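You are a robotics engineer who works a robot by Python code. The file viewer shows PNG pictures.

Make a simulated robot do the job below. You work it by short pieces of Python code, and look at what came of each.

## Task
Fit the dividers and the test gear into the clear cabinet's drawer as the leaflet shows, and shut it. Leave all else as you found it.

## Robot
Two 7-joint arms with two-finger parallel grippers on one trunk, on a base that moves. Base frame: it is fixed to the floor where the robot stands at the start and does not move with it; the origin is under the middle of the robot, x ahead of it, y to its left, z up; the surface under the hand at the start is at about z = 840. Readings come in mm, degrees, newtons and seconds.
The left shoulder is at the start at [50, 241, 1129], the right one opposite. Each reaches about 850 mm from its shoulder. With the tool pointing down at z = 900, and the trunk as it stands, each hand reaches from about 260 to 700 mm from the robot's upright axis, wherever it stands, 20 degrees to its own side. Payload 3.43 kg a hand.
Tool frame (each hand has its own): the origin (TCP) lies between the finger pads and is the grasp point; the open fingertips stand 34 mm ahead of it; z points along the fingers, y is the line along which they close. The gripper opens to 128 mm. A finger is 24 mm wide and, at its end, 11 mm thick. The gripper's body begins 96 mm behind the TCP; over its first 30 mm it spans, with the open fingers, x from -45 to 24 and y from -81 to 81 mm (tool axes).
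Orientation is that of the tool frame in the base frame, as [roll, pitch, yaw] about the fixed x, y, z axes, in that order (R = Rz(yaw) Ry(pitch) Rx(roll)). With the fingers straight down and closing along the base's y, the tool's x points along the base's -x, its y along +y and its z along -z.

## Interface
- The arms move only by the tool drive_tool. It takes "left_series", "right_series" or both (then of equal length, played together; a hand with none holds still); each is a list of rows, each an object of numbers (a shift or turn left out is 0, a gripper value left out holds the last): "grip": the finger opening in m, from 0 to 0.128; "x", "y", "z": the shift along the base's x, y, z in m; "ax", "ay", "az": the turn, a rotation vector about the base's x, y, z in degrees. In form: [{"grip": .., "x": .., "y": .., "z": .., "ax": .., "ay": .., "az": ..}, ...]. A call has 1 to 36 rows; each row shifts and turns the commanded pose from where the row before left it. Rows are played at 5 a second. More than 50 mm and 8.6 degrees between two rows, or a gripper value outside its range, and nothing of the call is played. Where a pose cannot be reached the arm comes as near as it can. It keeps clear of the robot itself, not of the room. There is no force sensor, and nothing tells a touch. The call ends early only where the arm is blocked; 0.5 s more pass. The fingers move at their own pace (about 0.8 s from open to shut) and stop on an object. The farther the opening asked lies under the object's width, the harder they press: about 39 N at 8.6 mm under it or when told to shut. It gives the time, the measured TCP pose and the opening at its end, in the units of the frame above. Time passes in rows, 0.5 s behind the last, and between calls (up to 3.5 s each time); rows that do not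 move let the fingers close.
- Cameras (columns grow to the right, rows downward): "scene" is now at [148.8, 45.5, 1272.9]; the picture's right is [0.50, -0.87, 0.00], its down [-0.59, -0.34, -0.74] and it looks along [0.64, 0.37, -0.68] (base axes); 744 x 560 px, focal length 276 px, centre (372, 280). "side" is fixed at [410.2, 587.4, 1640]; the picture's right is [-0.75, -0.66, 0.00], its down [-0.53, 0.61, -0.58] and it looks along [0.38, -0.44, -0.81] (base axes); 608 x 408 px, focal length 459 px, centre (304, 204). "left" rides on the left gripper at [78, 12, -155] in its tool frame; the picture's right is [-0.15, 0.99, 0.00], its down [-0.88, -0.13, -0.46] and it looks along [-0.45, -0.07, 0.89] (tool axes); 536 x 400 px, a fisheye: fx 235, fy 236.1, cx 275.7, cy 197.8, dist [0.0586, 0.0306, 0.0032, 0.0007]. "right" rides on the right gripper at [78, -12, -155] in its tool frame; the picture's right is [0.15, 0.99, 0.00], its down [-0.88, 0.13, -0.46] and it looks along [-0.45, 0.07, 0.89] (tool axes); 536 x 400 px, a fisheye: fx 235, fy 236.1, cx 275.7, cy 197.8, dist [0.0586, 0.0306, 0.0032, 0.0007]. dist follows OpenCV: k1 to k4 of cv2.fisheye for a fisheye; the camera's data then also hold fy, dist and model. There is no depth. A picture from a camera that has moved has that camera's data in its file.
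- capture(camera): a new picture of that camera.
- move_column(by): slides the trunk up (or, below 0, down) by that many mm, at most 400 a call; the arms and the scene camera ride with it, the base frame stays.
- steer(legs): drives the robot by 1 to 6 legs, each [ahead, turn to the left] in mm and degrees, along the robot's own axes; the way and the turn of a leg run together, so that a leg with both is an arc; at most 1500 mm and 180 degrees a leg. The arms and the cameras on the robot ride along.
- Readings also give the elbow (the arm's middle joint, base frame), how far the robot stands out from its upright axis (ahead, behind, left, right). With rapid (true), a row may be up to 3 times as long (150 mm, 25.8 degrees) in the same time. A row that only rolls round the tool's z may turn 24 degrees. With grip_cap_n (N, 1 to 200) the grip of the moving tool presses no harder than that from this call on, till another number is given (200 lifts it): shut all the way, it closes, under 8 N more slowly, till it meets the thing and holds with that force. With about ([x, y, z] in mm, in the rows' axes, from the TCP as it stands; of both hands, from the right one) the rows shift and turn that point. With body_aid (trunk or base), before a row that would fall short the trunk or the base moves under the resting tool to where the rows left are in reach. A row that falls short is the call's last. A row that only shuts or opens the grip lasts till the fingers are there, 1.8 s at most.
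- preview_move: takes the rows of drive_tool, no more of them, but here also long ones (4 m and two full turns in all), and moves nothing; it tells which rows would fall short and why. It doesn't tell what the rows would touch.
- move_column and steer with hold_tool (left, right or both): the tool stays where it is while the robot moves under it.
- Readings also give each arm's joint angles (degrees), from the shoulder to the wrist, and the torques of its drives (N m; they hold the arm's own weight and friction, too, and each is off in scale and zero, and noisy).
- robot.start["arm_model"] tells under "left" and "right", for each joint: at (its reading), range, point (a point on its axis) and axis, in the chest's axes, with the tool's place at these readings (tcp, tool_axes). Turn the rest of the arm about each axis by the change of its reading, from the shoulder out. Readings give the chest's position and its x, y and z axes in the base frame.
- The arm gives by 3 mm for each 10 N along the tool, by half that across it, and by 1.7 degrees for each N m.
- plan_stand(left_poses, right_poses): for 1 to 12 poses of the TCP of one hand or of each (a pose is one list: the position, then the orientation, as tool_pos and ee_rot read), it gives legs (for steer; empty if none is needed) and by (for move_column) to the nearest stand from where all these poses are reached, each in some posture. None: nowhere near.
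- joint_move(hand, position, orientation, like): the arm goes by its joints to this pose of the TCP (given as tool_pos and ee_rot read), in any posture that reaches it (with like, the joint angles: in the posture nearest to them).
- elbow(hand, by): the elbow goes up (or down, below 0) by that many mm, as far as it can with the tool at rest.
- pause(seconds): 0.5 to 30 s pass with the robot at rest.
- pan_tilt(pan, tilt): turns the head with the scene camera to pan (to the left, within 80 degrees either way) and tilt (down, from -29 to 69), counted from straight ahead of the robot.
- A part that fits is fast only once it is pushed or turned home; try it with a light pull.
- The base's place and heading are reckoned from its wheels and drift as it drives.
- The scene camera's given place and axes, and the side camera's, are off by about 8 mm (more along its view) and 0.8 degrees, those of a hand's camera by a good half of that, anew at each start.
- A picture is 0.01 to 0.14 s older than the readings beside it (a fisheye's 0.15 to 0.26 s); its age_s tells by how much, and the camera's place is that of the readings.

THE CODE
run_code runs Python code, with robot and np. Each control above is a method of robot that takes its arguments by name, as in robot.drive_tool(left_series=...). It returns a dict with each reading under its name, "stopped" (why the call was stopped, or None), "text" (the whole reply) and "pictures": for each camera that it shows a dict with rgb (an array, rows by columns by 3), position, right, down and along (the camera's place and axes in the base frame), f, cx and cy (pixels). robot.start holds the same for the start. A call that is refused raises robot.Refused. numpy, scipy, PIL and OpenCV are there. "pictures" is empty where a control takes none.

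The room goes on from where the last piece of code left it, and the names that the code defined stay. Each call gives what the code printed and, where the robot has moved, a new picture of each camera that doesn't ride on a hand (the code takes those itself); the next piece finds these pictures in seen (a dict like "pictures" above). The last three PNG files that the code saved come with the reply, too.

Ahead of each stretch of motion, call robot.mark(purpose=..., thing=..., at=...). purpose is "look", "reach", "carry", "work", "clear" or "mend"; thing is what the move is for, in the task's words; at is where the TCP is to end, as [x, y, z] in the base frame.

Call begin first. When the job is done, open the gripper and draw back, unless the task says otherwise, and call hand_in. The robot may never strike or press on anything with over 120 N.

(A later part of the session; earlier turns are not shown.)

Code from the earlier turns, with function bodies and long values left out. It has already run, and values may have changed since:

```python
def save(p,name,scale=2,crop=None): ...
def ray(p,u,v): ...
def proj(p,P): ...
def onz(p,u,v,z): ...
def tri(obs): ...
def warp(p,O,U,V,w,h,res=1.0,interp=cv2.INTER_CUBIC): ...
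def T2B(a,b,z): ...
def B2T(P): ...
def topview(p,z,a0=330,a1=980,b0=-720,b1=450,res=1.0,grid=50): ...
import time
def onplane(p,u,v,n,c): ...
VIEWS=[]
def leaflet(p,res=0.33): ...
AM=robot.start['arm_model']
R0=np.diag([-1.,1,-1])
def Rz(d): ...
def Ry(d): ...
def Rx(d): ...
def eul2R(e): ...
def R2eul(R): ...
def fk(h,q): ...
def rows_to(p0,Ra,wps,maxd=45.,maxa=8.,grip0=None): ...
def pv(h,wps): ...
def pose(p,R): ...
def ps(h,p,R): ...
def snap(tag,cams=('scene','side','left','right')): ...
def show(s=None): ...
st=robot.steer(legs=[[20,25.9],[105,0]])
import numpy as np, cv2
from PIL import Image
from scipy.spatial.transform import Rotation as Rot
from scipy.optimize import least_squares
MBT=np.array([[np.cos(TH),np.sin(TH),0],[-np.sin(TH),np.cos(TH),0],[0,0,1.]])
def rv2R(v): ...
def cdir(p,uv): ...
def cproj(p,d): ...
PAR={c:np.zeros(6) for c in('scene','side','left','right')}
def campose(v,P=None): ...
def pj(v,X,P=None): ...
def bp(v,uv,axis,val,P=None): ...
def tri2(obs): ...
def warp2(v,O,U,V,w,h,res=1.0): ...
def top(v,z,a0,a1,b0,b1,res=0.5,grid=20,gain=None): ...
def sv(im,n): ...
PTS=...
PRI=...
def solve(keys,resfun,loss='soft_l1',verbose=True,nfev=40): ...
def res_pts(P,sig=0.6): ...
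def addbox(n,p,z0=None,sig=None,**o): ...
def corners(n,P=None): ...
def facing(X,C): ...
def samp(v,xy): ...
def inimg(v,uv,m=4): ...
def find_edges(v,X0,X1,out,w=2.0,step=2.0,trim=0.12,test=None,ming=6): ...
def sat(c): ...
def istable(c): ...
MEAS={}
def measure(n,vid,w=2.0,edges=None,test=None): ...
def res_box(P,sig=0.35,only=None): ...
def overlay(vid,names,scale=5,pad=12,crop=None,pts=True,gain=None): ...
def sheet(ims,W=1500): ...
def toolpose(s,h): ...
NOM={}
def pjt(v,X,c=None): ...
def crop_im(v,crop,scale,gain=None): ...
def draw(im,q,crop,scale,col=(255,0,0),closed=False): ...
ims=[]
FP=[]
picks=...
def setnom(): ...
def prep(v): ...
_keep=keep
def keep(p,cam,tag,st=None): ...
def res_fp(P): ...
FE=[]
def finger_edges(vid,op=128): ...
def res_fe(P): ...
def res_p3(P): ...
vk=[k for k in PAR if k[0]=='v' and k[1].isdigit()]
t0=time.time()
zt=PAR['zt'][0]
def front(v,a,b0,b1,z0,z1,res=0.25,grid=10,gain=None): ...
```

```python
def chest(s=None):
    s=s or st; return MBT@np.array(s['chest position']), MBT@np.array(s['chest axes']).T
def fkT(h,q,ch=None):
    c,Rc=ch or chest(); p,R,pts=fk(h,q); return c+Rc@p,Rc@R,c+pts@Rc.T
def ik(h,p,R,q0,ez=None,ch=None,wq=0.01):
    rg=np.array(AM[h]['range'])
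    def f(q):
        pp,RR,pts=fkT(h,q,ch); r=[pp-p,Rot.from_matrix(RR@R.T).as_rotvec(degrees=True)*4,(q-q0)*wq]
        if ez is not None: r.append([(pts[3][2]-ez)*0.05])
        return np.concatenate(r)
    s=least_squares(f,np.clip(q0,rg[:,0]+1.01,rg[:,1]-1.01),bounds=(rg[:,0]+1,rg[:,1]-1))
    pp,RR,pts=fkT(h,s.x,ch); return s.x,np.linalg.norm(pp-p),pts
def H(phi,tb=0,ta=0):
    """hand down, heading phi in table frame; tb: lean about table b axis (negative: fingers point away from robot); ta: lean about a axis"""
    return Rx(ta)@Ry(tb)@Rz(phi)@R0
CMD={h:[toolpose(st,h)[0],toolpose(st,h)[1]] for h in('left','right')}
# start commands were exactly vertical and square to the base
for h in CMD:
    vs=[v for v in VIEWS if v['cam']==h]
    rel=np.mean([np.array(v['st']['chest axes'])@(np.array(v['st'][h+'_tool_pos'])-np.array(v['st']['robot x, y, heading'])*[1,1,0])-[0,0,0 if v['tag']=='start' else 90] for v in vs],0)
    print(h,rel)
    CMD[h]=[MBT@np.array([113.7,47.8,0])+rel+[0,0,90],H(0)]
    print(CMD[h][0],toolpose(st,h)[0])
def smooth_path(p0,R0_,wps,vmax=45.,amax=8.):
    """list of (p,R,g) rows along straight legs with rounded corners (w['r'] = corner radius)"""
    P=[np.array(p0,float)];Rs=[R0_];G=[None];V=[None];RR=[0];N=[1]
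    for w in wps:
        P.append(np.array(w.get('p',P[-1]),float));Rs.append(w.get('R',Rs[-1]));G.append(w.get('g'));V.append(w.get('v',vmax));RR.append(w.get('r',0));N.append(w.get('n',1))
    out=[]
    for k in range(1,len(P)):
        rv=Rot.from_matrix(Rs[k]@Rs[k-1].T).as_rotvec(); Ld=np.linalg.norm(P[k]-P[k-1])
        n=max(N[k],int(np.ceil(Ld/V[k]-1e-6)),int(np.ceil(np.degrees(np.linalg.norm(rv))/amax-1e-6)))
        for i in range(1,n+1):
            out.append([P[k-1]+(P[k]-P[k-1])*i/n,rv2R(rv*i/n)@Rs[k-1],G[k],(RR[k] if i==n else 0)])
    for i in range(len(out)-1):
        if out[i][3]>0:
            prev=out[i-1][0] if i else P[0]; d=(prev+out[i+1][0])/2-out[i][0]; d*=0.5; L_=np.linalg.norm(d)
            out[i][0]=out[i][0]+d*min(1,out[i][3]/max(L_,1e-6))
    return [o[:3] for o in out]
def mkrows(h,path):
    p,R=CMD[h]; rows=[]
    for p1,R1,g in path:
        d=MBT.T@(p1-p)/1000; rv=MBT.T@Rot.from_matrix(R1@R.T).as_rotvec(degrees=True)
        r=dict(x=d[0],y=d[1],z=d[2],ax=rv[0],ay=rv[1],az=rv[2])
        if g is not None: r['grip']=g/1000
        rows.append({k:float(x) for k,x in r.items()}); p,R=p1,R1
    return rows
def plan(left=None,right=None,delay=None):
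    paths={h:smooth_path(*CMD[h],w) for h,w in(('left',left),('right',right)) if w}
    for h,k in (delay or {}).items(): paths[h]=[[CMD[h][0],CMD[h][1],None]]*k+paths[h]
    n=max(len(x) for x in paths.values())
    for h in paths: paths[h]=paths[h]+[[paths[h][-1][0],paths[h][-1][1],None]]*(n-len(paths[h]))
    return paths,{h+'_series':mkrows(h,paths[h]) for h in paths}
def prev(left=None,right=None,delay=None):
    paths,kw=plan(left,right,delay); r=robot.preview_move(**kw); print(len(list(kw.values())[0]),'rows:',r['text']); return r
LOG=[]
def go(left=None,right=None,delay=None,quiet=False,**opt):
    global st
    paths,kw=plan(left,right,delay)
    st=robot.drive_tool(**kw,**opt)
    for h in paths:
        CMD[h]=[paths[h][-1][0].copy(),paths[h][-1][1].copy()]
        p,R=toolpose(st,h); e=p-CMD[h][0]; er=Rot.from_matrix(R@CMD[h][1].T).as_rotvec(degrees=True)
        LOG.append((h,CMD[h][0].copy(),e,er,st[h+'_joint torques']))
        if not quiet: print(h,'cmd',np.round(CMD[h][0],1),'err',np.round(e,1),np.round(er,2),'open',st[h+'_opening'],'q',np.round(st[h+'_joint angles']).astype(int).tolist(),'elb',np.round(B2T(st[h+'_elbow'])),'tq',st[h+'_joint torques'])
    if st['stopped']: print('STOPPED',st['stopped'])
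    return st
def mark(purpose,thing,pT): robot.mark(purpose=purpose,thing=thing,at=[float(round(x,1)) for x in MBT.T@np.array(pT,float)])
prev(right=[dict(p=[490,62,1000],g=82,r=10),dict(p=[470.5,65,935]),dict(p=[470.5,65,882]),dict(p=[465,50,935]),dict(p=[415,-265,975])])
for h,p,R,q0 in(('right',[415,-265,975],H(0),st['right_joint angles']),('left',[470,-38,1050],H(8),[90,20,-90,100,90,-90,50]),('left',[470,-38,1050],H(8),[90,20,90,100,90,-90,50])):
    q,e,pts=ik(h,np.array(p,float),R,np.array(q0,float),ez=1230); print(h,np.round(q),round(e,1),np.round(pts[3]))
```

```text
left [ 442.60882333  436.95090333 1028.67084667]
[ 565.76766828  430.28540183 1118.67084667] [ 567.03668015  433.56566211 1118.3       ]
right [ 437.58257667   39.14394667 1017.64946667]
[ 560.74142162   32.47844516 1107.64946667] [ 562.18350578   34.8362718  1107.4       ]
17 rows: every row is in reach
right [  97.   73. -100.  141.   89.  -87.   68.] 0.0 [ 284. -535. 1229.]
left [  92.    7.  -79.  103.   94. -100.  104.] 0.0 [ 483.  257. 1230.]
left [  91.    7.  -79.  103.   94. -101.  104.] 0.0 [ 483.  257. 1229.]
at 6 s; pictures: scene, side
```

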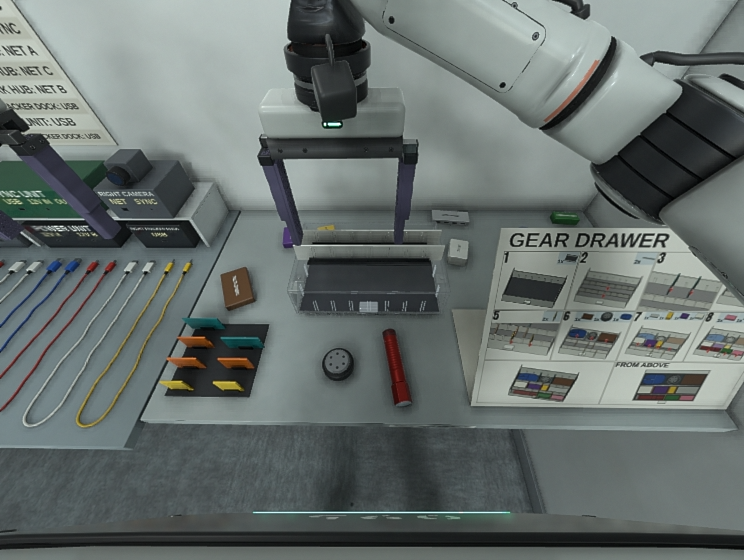

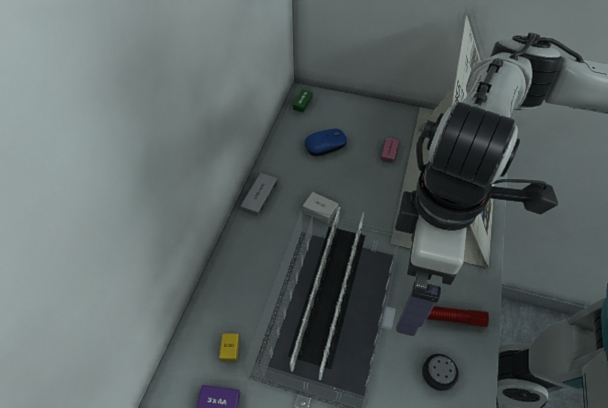

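```python
mark('reach','round puck (test gear) in the way of the drawer',[470.5,65,882])
go(right=[dict(p=[490,60,1010],g=82,r=10),dict(p=[470.5,65,935])])
vv=snap('puck_above',('scene','right'))
v=vv['right']
sv(sheet([top(v,857,430,510,20,110,0.2,10),crop_im(v,(0,0,536,400),2)]),'a.png')
```

```text
right cmd [470.5  65.  935. ] err [2.  2.9 0.1] [-0.  -0.2 -0.2] open 82.3 q [83, 1, -92, 97, 83, -89, 96] elb [ 482. -233. 1184.] tq [16.12, 0.49, 6.91, 2.56, -0.22, 0.14, -0.23]
at 7 s; pictures: scene, side, a.png
```

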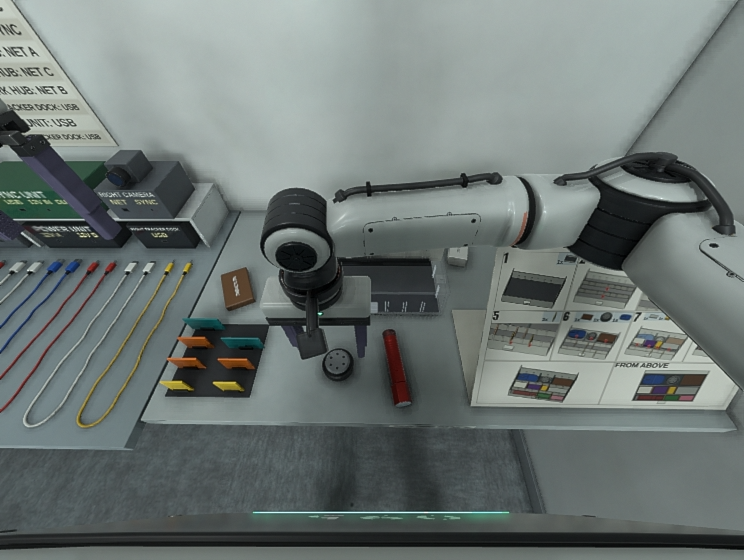

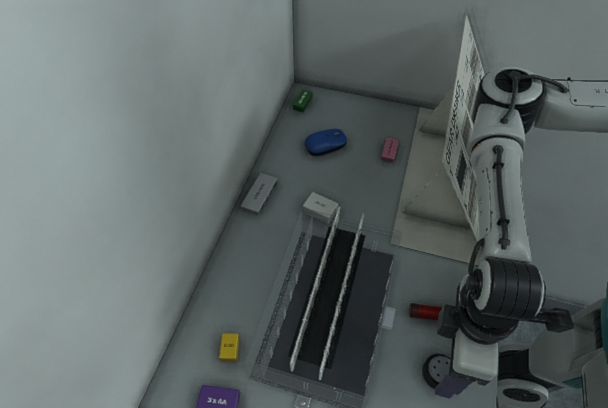

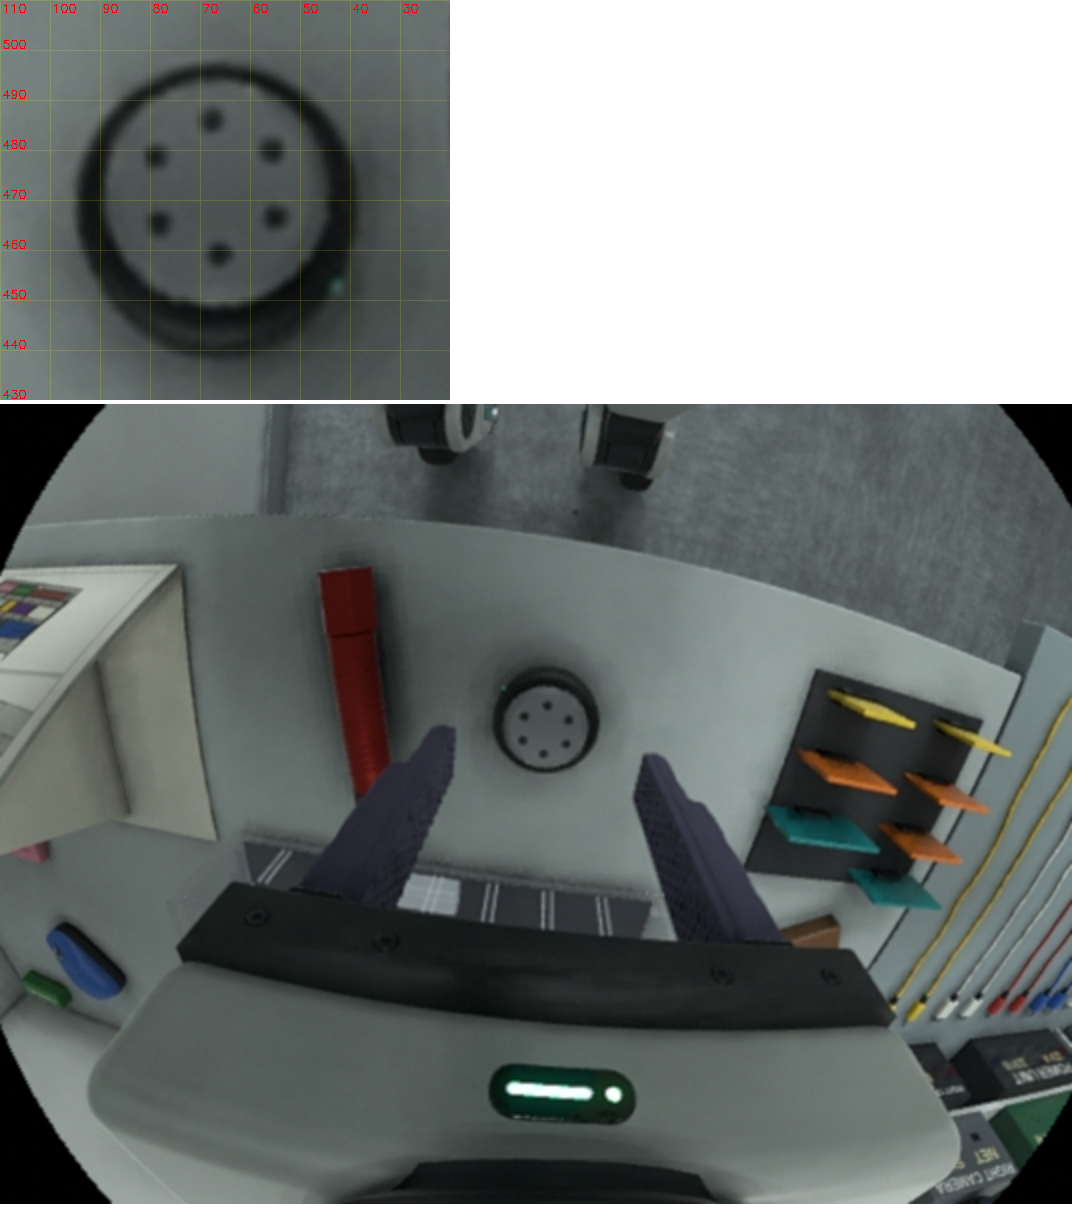

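```python
CMD['right'][0]+=[1.8,2.7,0]; CMD['left'][0]=toolpose(st,'left')[0]
go(right=[dict(p=[470.3,66.3,882.5],v=30),dict(g=40)],grip_cap_n=30)
vv=snap('puck_grip',('right',))
if 50<st['right_opening']<60:
    mark('carry','round puck (test gear), held clear of the drawer until its step',[425,-250,985])
    go(right=[dict(p=[468,58,930],v=30,r=10),dict(p=[440,-100,985],r=10),dict(p=[425,-250,985])])
    vv2=snap('puck_park',('scene','right','side'))
    sv(sheet([crop_im(vv['right'],(130,80,420,280),3),crop_im(vv2['right'],(0,0,536,400),2)]),'a.png')
```

```text
right cmd [470.3  66.3 882.5] err [ 0.5 -0.1  0.3] [-0.  -0.1 -0.1] open 55.9 q [78, 2, -96, 95, 77, -84, 95] elb [ 478. -233. 1151.] tq [15.14, -0.29, 6.43, 2.8, -0.27, 0.16, -0.21]
right cmd [ 425. -250.  985.] err [0.2 1.2 0.1] [-0.  -0.1 -0.1] open 55.9 q [85, 68, -84, 139, 90, -92, 71] elb [ 307. -526. 1212.] tq [10.64, 1.15, 4.83, 1.27, -0.37, 0.0, -0.16]
at 12 s; pictures: scene, side, a.png
```

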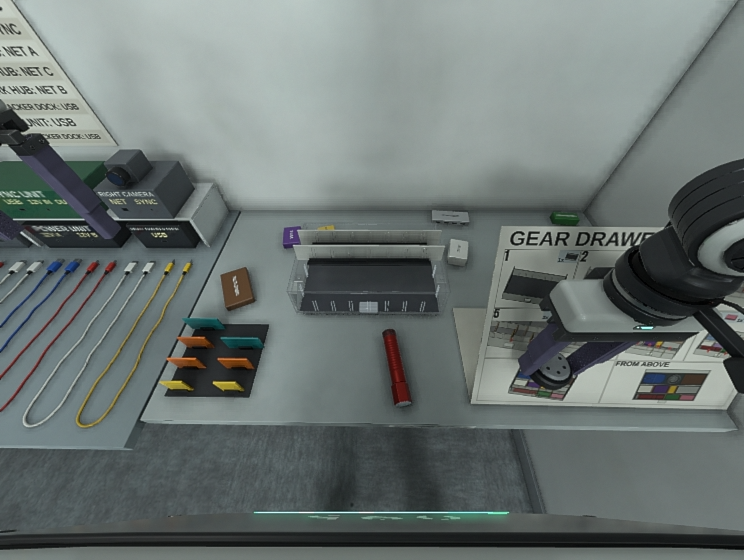

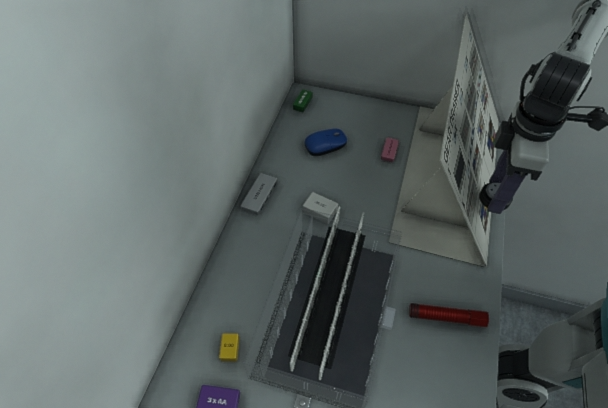

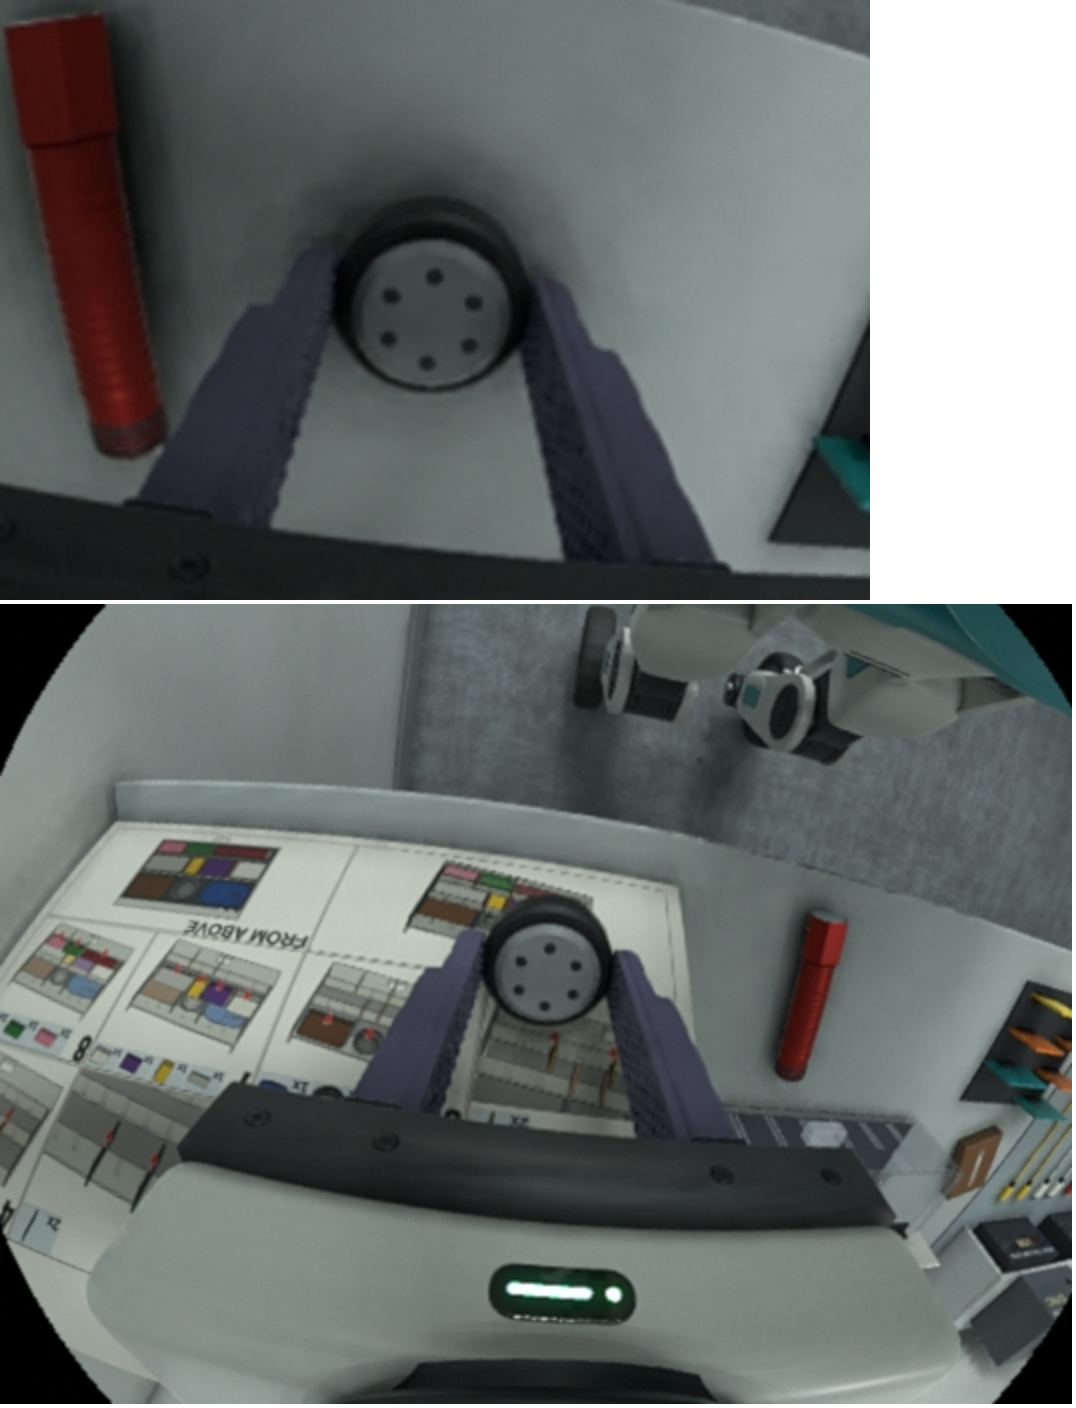

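```python
for v in VIEWS[12:]: print(v['id'],v['cam'],v['tag'])
ids=[9,13,16]
sv(sheet([top(VIEWS[i],841,380,620,-260,-130,0.4,20) for i in (9,13,16)]+[top(VIEWS[i],841,380,620,-600,-130,0.65,20,gain=(10,140)) for i in (10,18)]),'a.png')
sv(sheet([crop_im(VIEWS[i],(400,0,560,130),4) for i in(10,18)]+[crop_im(VIEWS[13],(480,130,744,300),4)]),'b.png')
```

```text
12 right standA
13 scene puck_above
14 right puck_above
15 right puck_grip
16 scene puck_park
17 right puck_park
18 side puck_park
at 12 s; pictures: a.png, b.png
```

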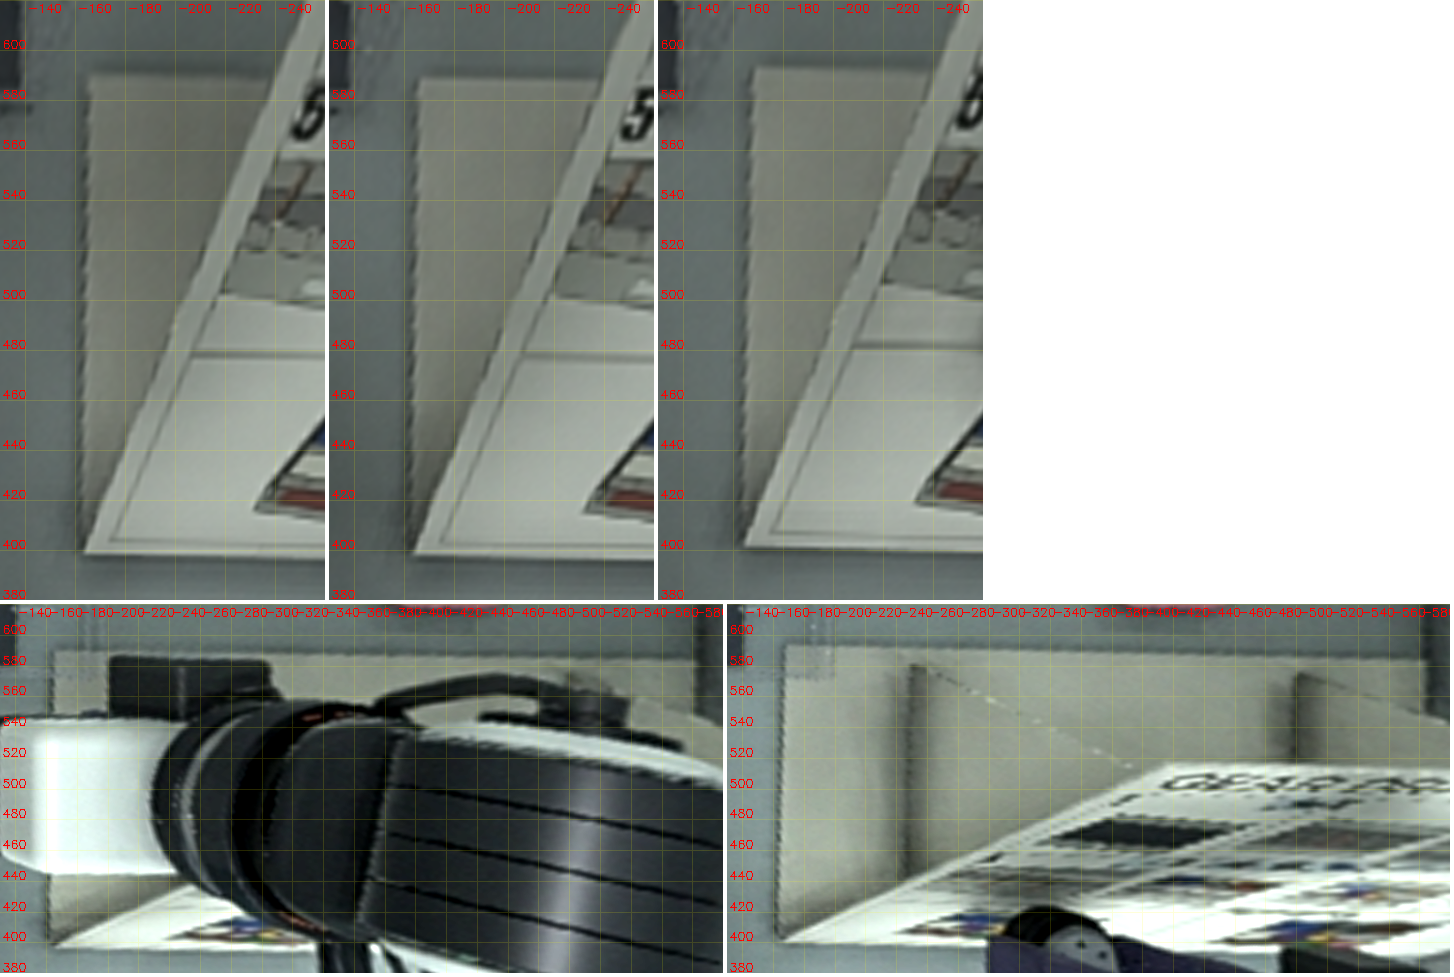

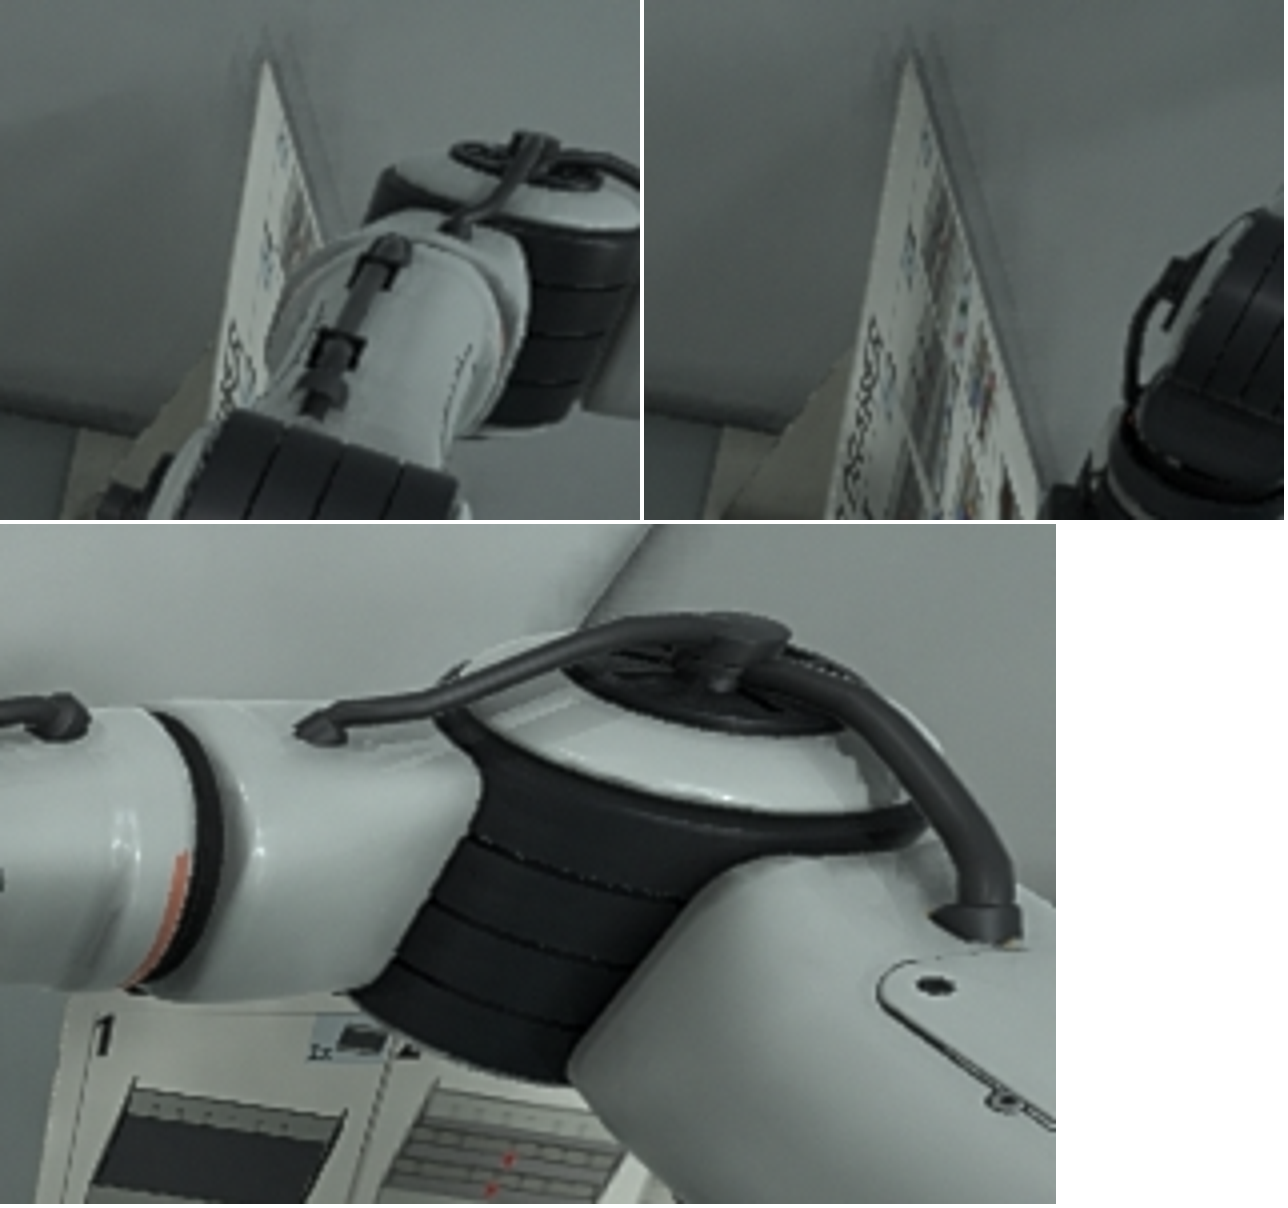

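```python
print('TL now',tri2([(VIEWS[16],501,226.5),(VIEWS[18],442.3,162)]))
print('TL before',tri2([(VIEWS[9],501,228),(VIEWS[1],442.5,162.5),(VIEWS[12],59,157)]))
sv(sheet([top(VIEWS[i],841,380,620,-260,-130,0.4,20) for i in (12,14,15,17)]),'a.png')
for v in (VIEWS[13],VIEWS[15]):
    s_=v['st']; p,R,pts=fkT('right',s_['right_joint angles'],chest(s_)); print(np.round(pts[3]),np.round(p),np.round(B2T(s_['right_elbow'])))
def jaxes(h,q,ch=None):
    m=AM[h]; Rm=np.eye(3); out=[]
    for i in range(7):
        ax=np.array(m['axis'][i]); ax=ax/np.linalg.norm(ax); out.append(Rm@ax); Rm=Rm@Rot.from_rotvec(ax*np.radians(q[i]-m['at'][i])).as_matrix()
    return np.array(out)@(ch or chest())[1].T
v=VIEWS[13]; s_=v['st']; q=s_['right_joint angles']; p,R,pts=fkT('right',q,chest(s_)); ax=jaxes('right',q,chest(s_))[3]; print(ax)
crop=(480,120,744,310); im=crop_im(v,crop,4)
e1=np.cross(ax,[0,1,0]);e1/=np.linalg.norm(e1);e2=np.cross(ax,e1);t=np.linspace(0,2*np.pi,40)[:,None]
for hh in(-55,55): draw(im,pj(v,pts[3]+ax*hh+50*(np.cos(t)*e1+np.sin(t)*e2)),crop,4)
sv(im,'b.png')
```

```text
TL now (array([ 547.84067647, -164.24491475, 1104.28222735]), [[-0.2, 0.1], [0.0, -0.2]])
TL before (array([ 549.41784082, -164.51363126, 1101.84649175]), [[-1.0, -0.8], [-1.6, 0.0], [-1.8, -3.6]])
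[ 481. -233. 1181.] [472.  68. 936.] [ 482. -233. 1184.]
[ 476. -234. 1152.] [471.  65. 882.] [ 478. -233. 1151.]
[0.12082699 0.03480709 0.9920573 ]
at 12 s; pictures: a.png, b.png
```

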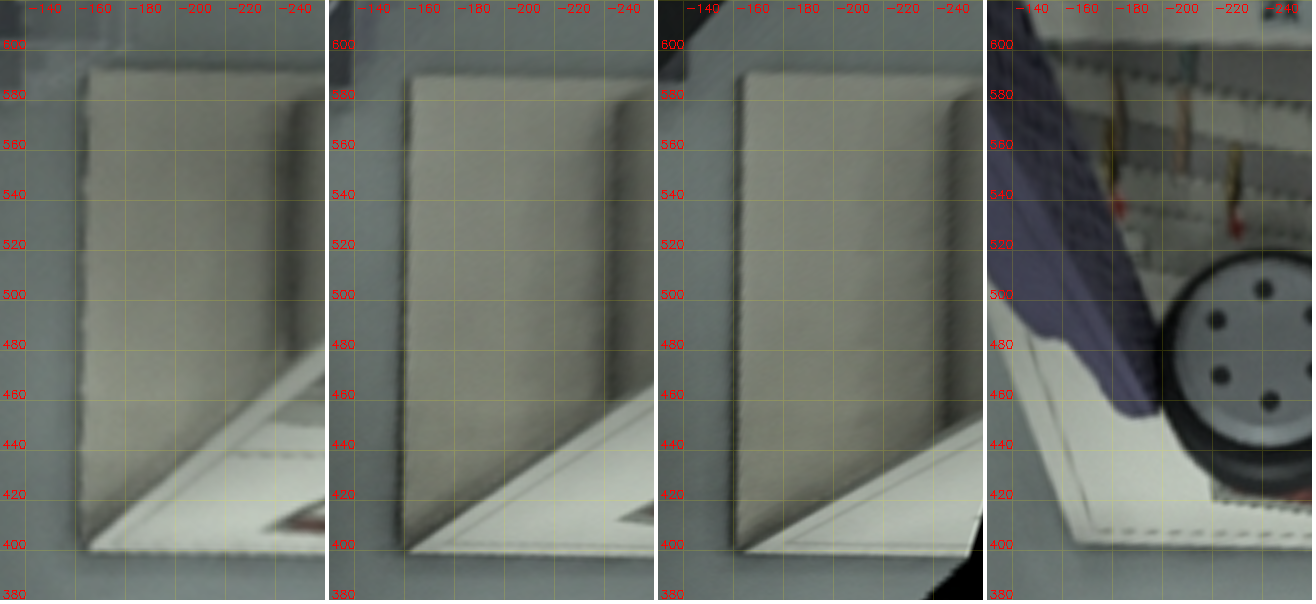

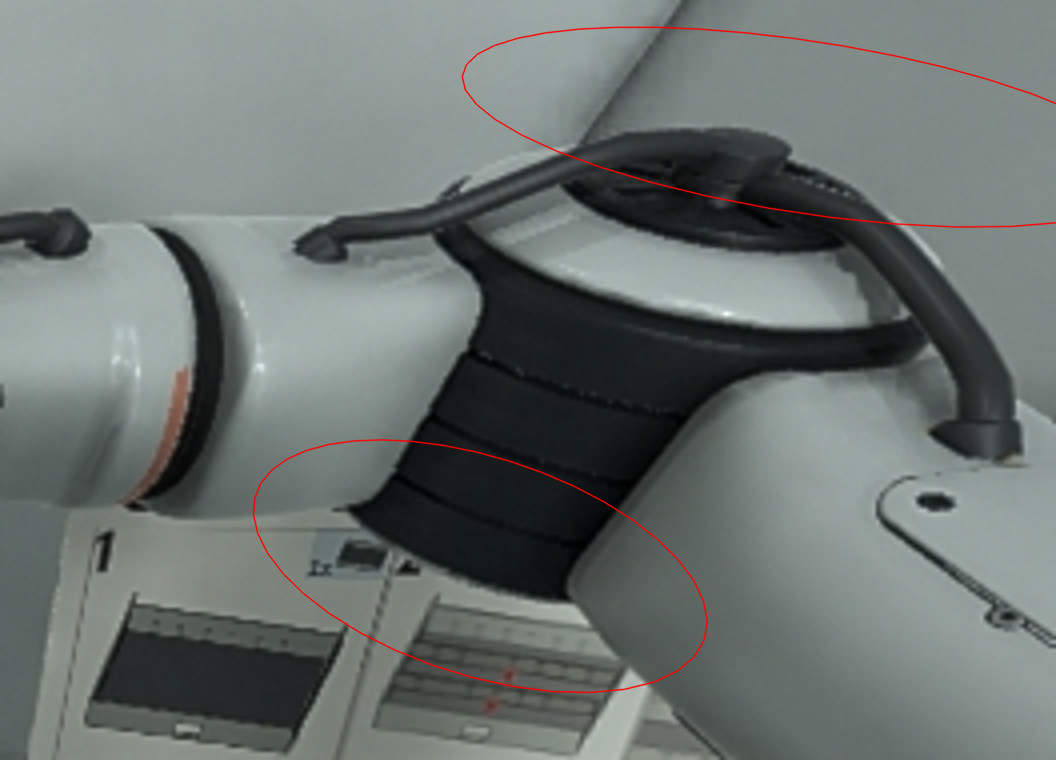

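```python
mark('mend','round puck (test gear), lifted clear of the leaflet',[423,-238,1018])
go(right=[dict(p=[423,-238,1018],v=25)])
pT=np.array([468,-25,1045.]); R=H(7.9)
q,e,pts=ik('left',pT,R,np.array([90,20,-90,100,90,-90,50.]),ez=1225); print(np.round(q),e,np.round(pts[3]))
mark('reach','torch (test gear) in the way of the drawer',[466,-38.5,881])
st=robot.joint_move(hand='left',position=[float(x) for x in MBT.T@pT],orientation=[float(x) for x in R2eul(MBT.T@R)],like=[float(x) for x in q])
show(); CMD['left']=[pT,R]
vv=snap('torch_above',('scene','left'))
sv(sheet([top(vv['left'],852,380,620,-110,60,0.3,10),crop_im(vv['left'],(0,0,536,400),2)],1800),'a.png')
```

```text
right cmd [ 423. -238. 1018.] err [-0.4  0.2  0.5] [-0.  -0.1 -0.1] open 55.9 q [91, 65, -82, 139, 97, -95, 74] elb [ 320. -516. 1226.] tq [10.52, 0.13, 5.19, 0.56, -0.24, -0.02, -0.25]
[  91.   10.  -79.  106.   94. -100.  105.] 0.0013182431015999986 [ 483.  270. 1225.]
stopped None clock 17.2
left T [ 468.7  -24.4 1045. ] [179.8, 0.0, -146.1] open 128.0 q [94.0, 10.1, -82.3, 105.8, 96.1, -97.2, 104.3] elb [ 479.  272. 1242.]
right T [ 422.5 -237.8 1018.1] [180.0, 0.1, -154.2] open 55.9 q [92.8, 65.6, -84.0, 139.0, 97.1, -94.7, 73.8] elb [ 320. -519. 1228.]
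base [114.1, 48.0, 25.9] chest [113.6, 50.1, 1217.8] [-389.0, 12.0]
at 17 s; pictures: scene, side, a.png
```

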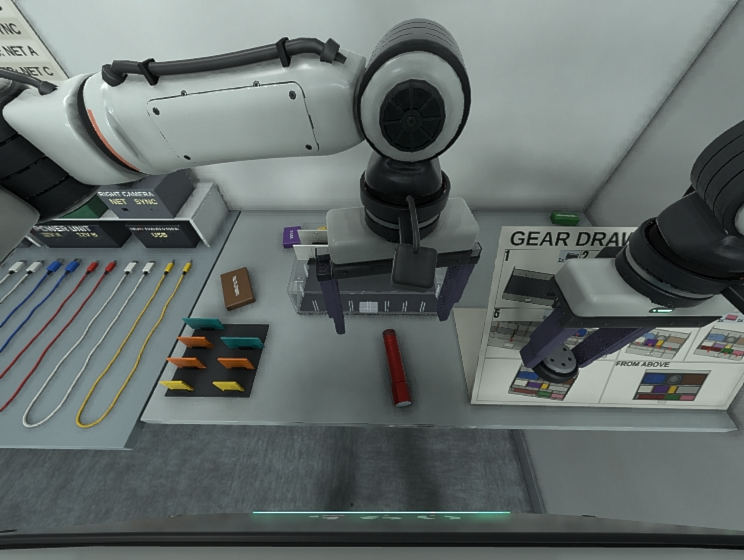

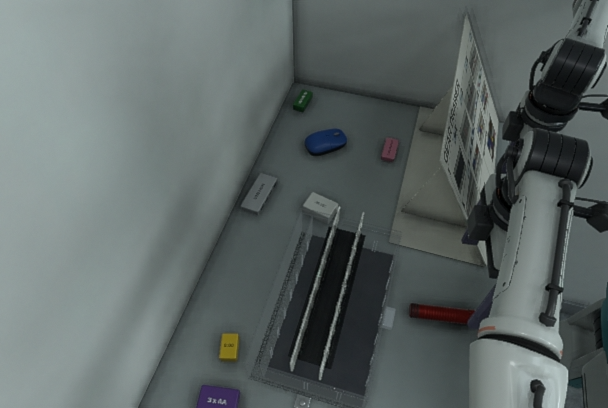

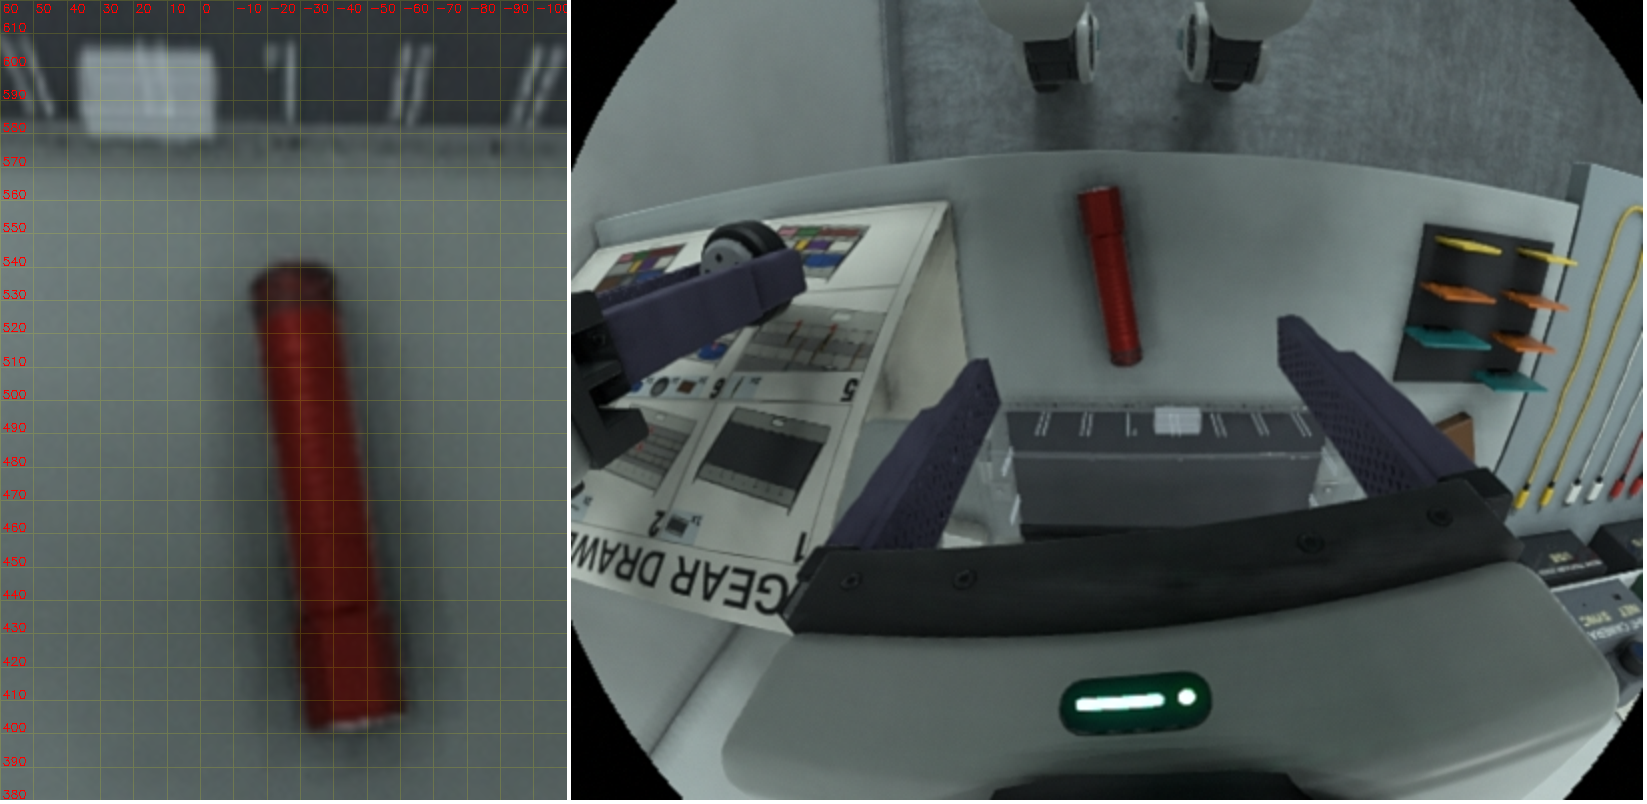

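```python
go(left=[dict(p=[467,-37.5,930],g=50),dict(p=[467,-37.5,880],v=30),dict(g=10)],grip_cap_n=30)
vv=snap('torch_grip',('left',))
if 21<st['left_opening']<28:
    mark('carry','torch (test gear), set aside until its step',[677,226,880.5])
    go(left=[dict(p=[472,-25,935],r=12),dict(p=[495,205,945],R=H(3),r=15),dict(p=[677,226,930],R=H(0),r=8),dict(p=[677,226,890],v=25),dict(p=[677,226,880.5],v=10)])
    vv2=snap('torch_down',('left',))
    sv(sheet([crop_im(vv['left'],(130,20,420,280),2),crop_im(vv2['left'],(0,0,536,400),2)],1800),'a.png')
```

```text
left cmd [467.  -37.5 880. ] err [ 1.8  0.2 -0.2] [0.18 0.13 0.1 ] open 25.2 q [80, 8, -98, 102, 78, -83, 104] elb [ 478.  260. 1159.] tq [8.76, -1.5, 6.56, 1.3, -0.14, -0.2, 0.12]
left cmd [677.  226.  880.5] err [ 1.7  0.4 -0.5] [-0.3  0.1  0.1] open 25.2 q [81, 35, -94, 73, 86, -79, 39] elb [ 435.  396. 1179.] tq [11.0, -0.02, 6.41, 0.81, -0.12, -0.11, 0.12]
at 24 s; pictures: scene, side, a.png
```

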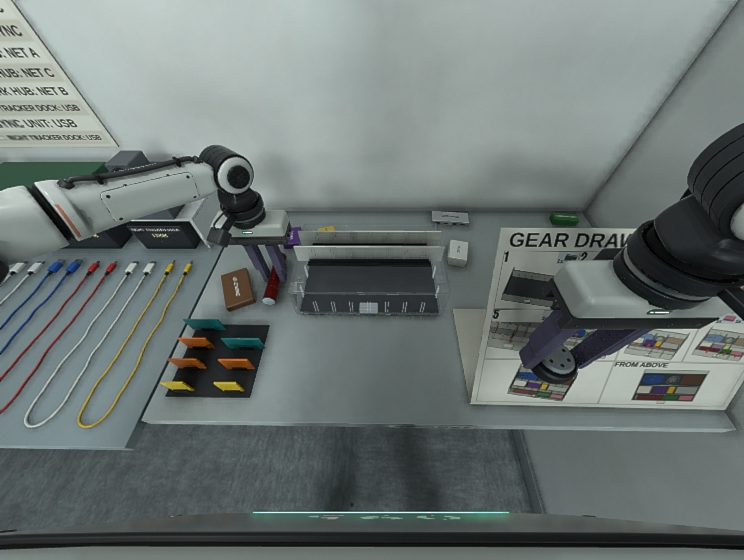

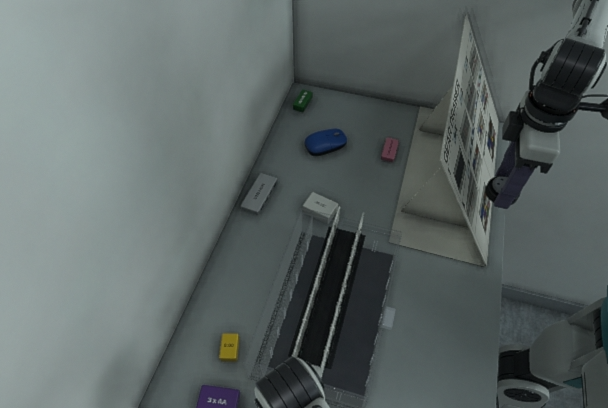

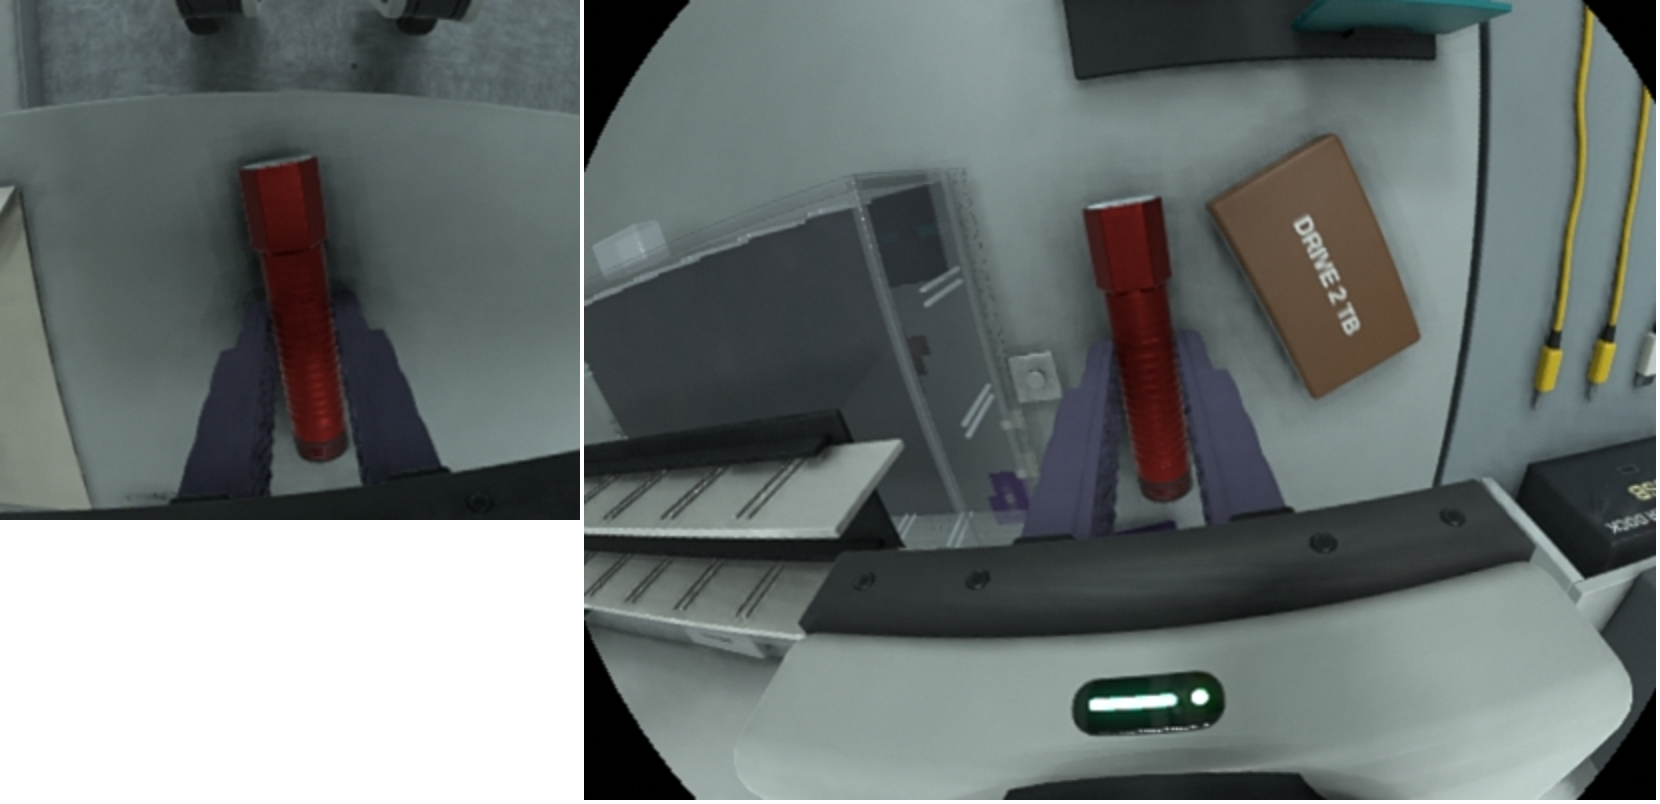

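```python
CMD['left'][0]+=[1.5,0.3,0]
prev(left=[dict(p=[678,226,940]),dict(p=[560,150,985]),dict(p=[555,9.3,950]),dict(p=[563,9.3,900]),dict(p=[378,11.8,900])])
mark('clear','torch (test gear)',[670,226,945])
go(left=[dict(g=40)])
mark('reach','handle of the drawer',[563,9.3,900])
go(left=[dict(p=[674,226,935],r=8),dict(p=[570,170,985],g=56,r=15),dict(p=[552,40,975],r=10),dict(p=[556,9.3,945],R=H(-0.8))])
vv=snap('handle_above',('scene','left'))
v=vv['left']
addbox('handle',[569.5,9.3,-0.8,20,36,12],z0=872.)
sv(sheet([overlay(i,['handle'],8,10) for i in (0,3,9,10,12,20,22,v['id'])]+[crop_im(v,(0,0,536,400),2)],1500),'a.png')
print([(x['id'],x['cam'],x['tag']) for x in VIEWS[18:]])
```

```text
17 rows: every row is in reach
left cmd [678.5 226.3 880.5] err [ 0.2  0.1 -0.5] [-0.3  0.1  0.1] open 40.2 q [81, 35, -94, 73, 86, -79, 39] elb [ 435.  396. 1179.] tq [10.76, -0.48, 6.12, 0.56, -0.11, -0.12, 0.12]
left cmd [556.    9.3 945. ] err [-2.5 -0.3  1. ] [ 0.2  0.1 -0. ] open 55.9 q [88, 15, -94, 94, 88, -86, 78] elb [ 478.  297. 1206.] tq [9.34, -0.34, 6.85, 0.51, -0.17, -0.02, 0.13]
[(18, 'side', 'puck_park'), (19, 'scene', 'torch_above'), (20, 'left', 'torch_above'), (21, 'left', 'torch_grip'), (22, 'left', 'torch_down'), (23, 'scene', 'handle_above'), (24, 'left', 'handle_above')]
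at 28 s; pictures: scene, side, a.png
```

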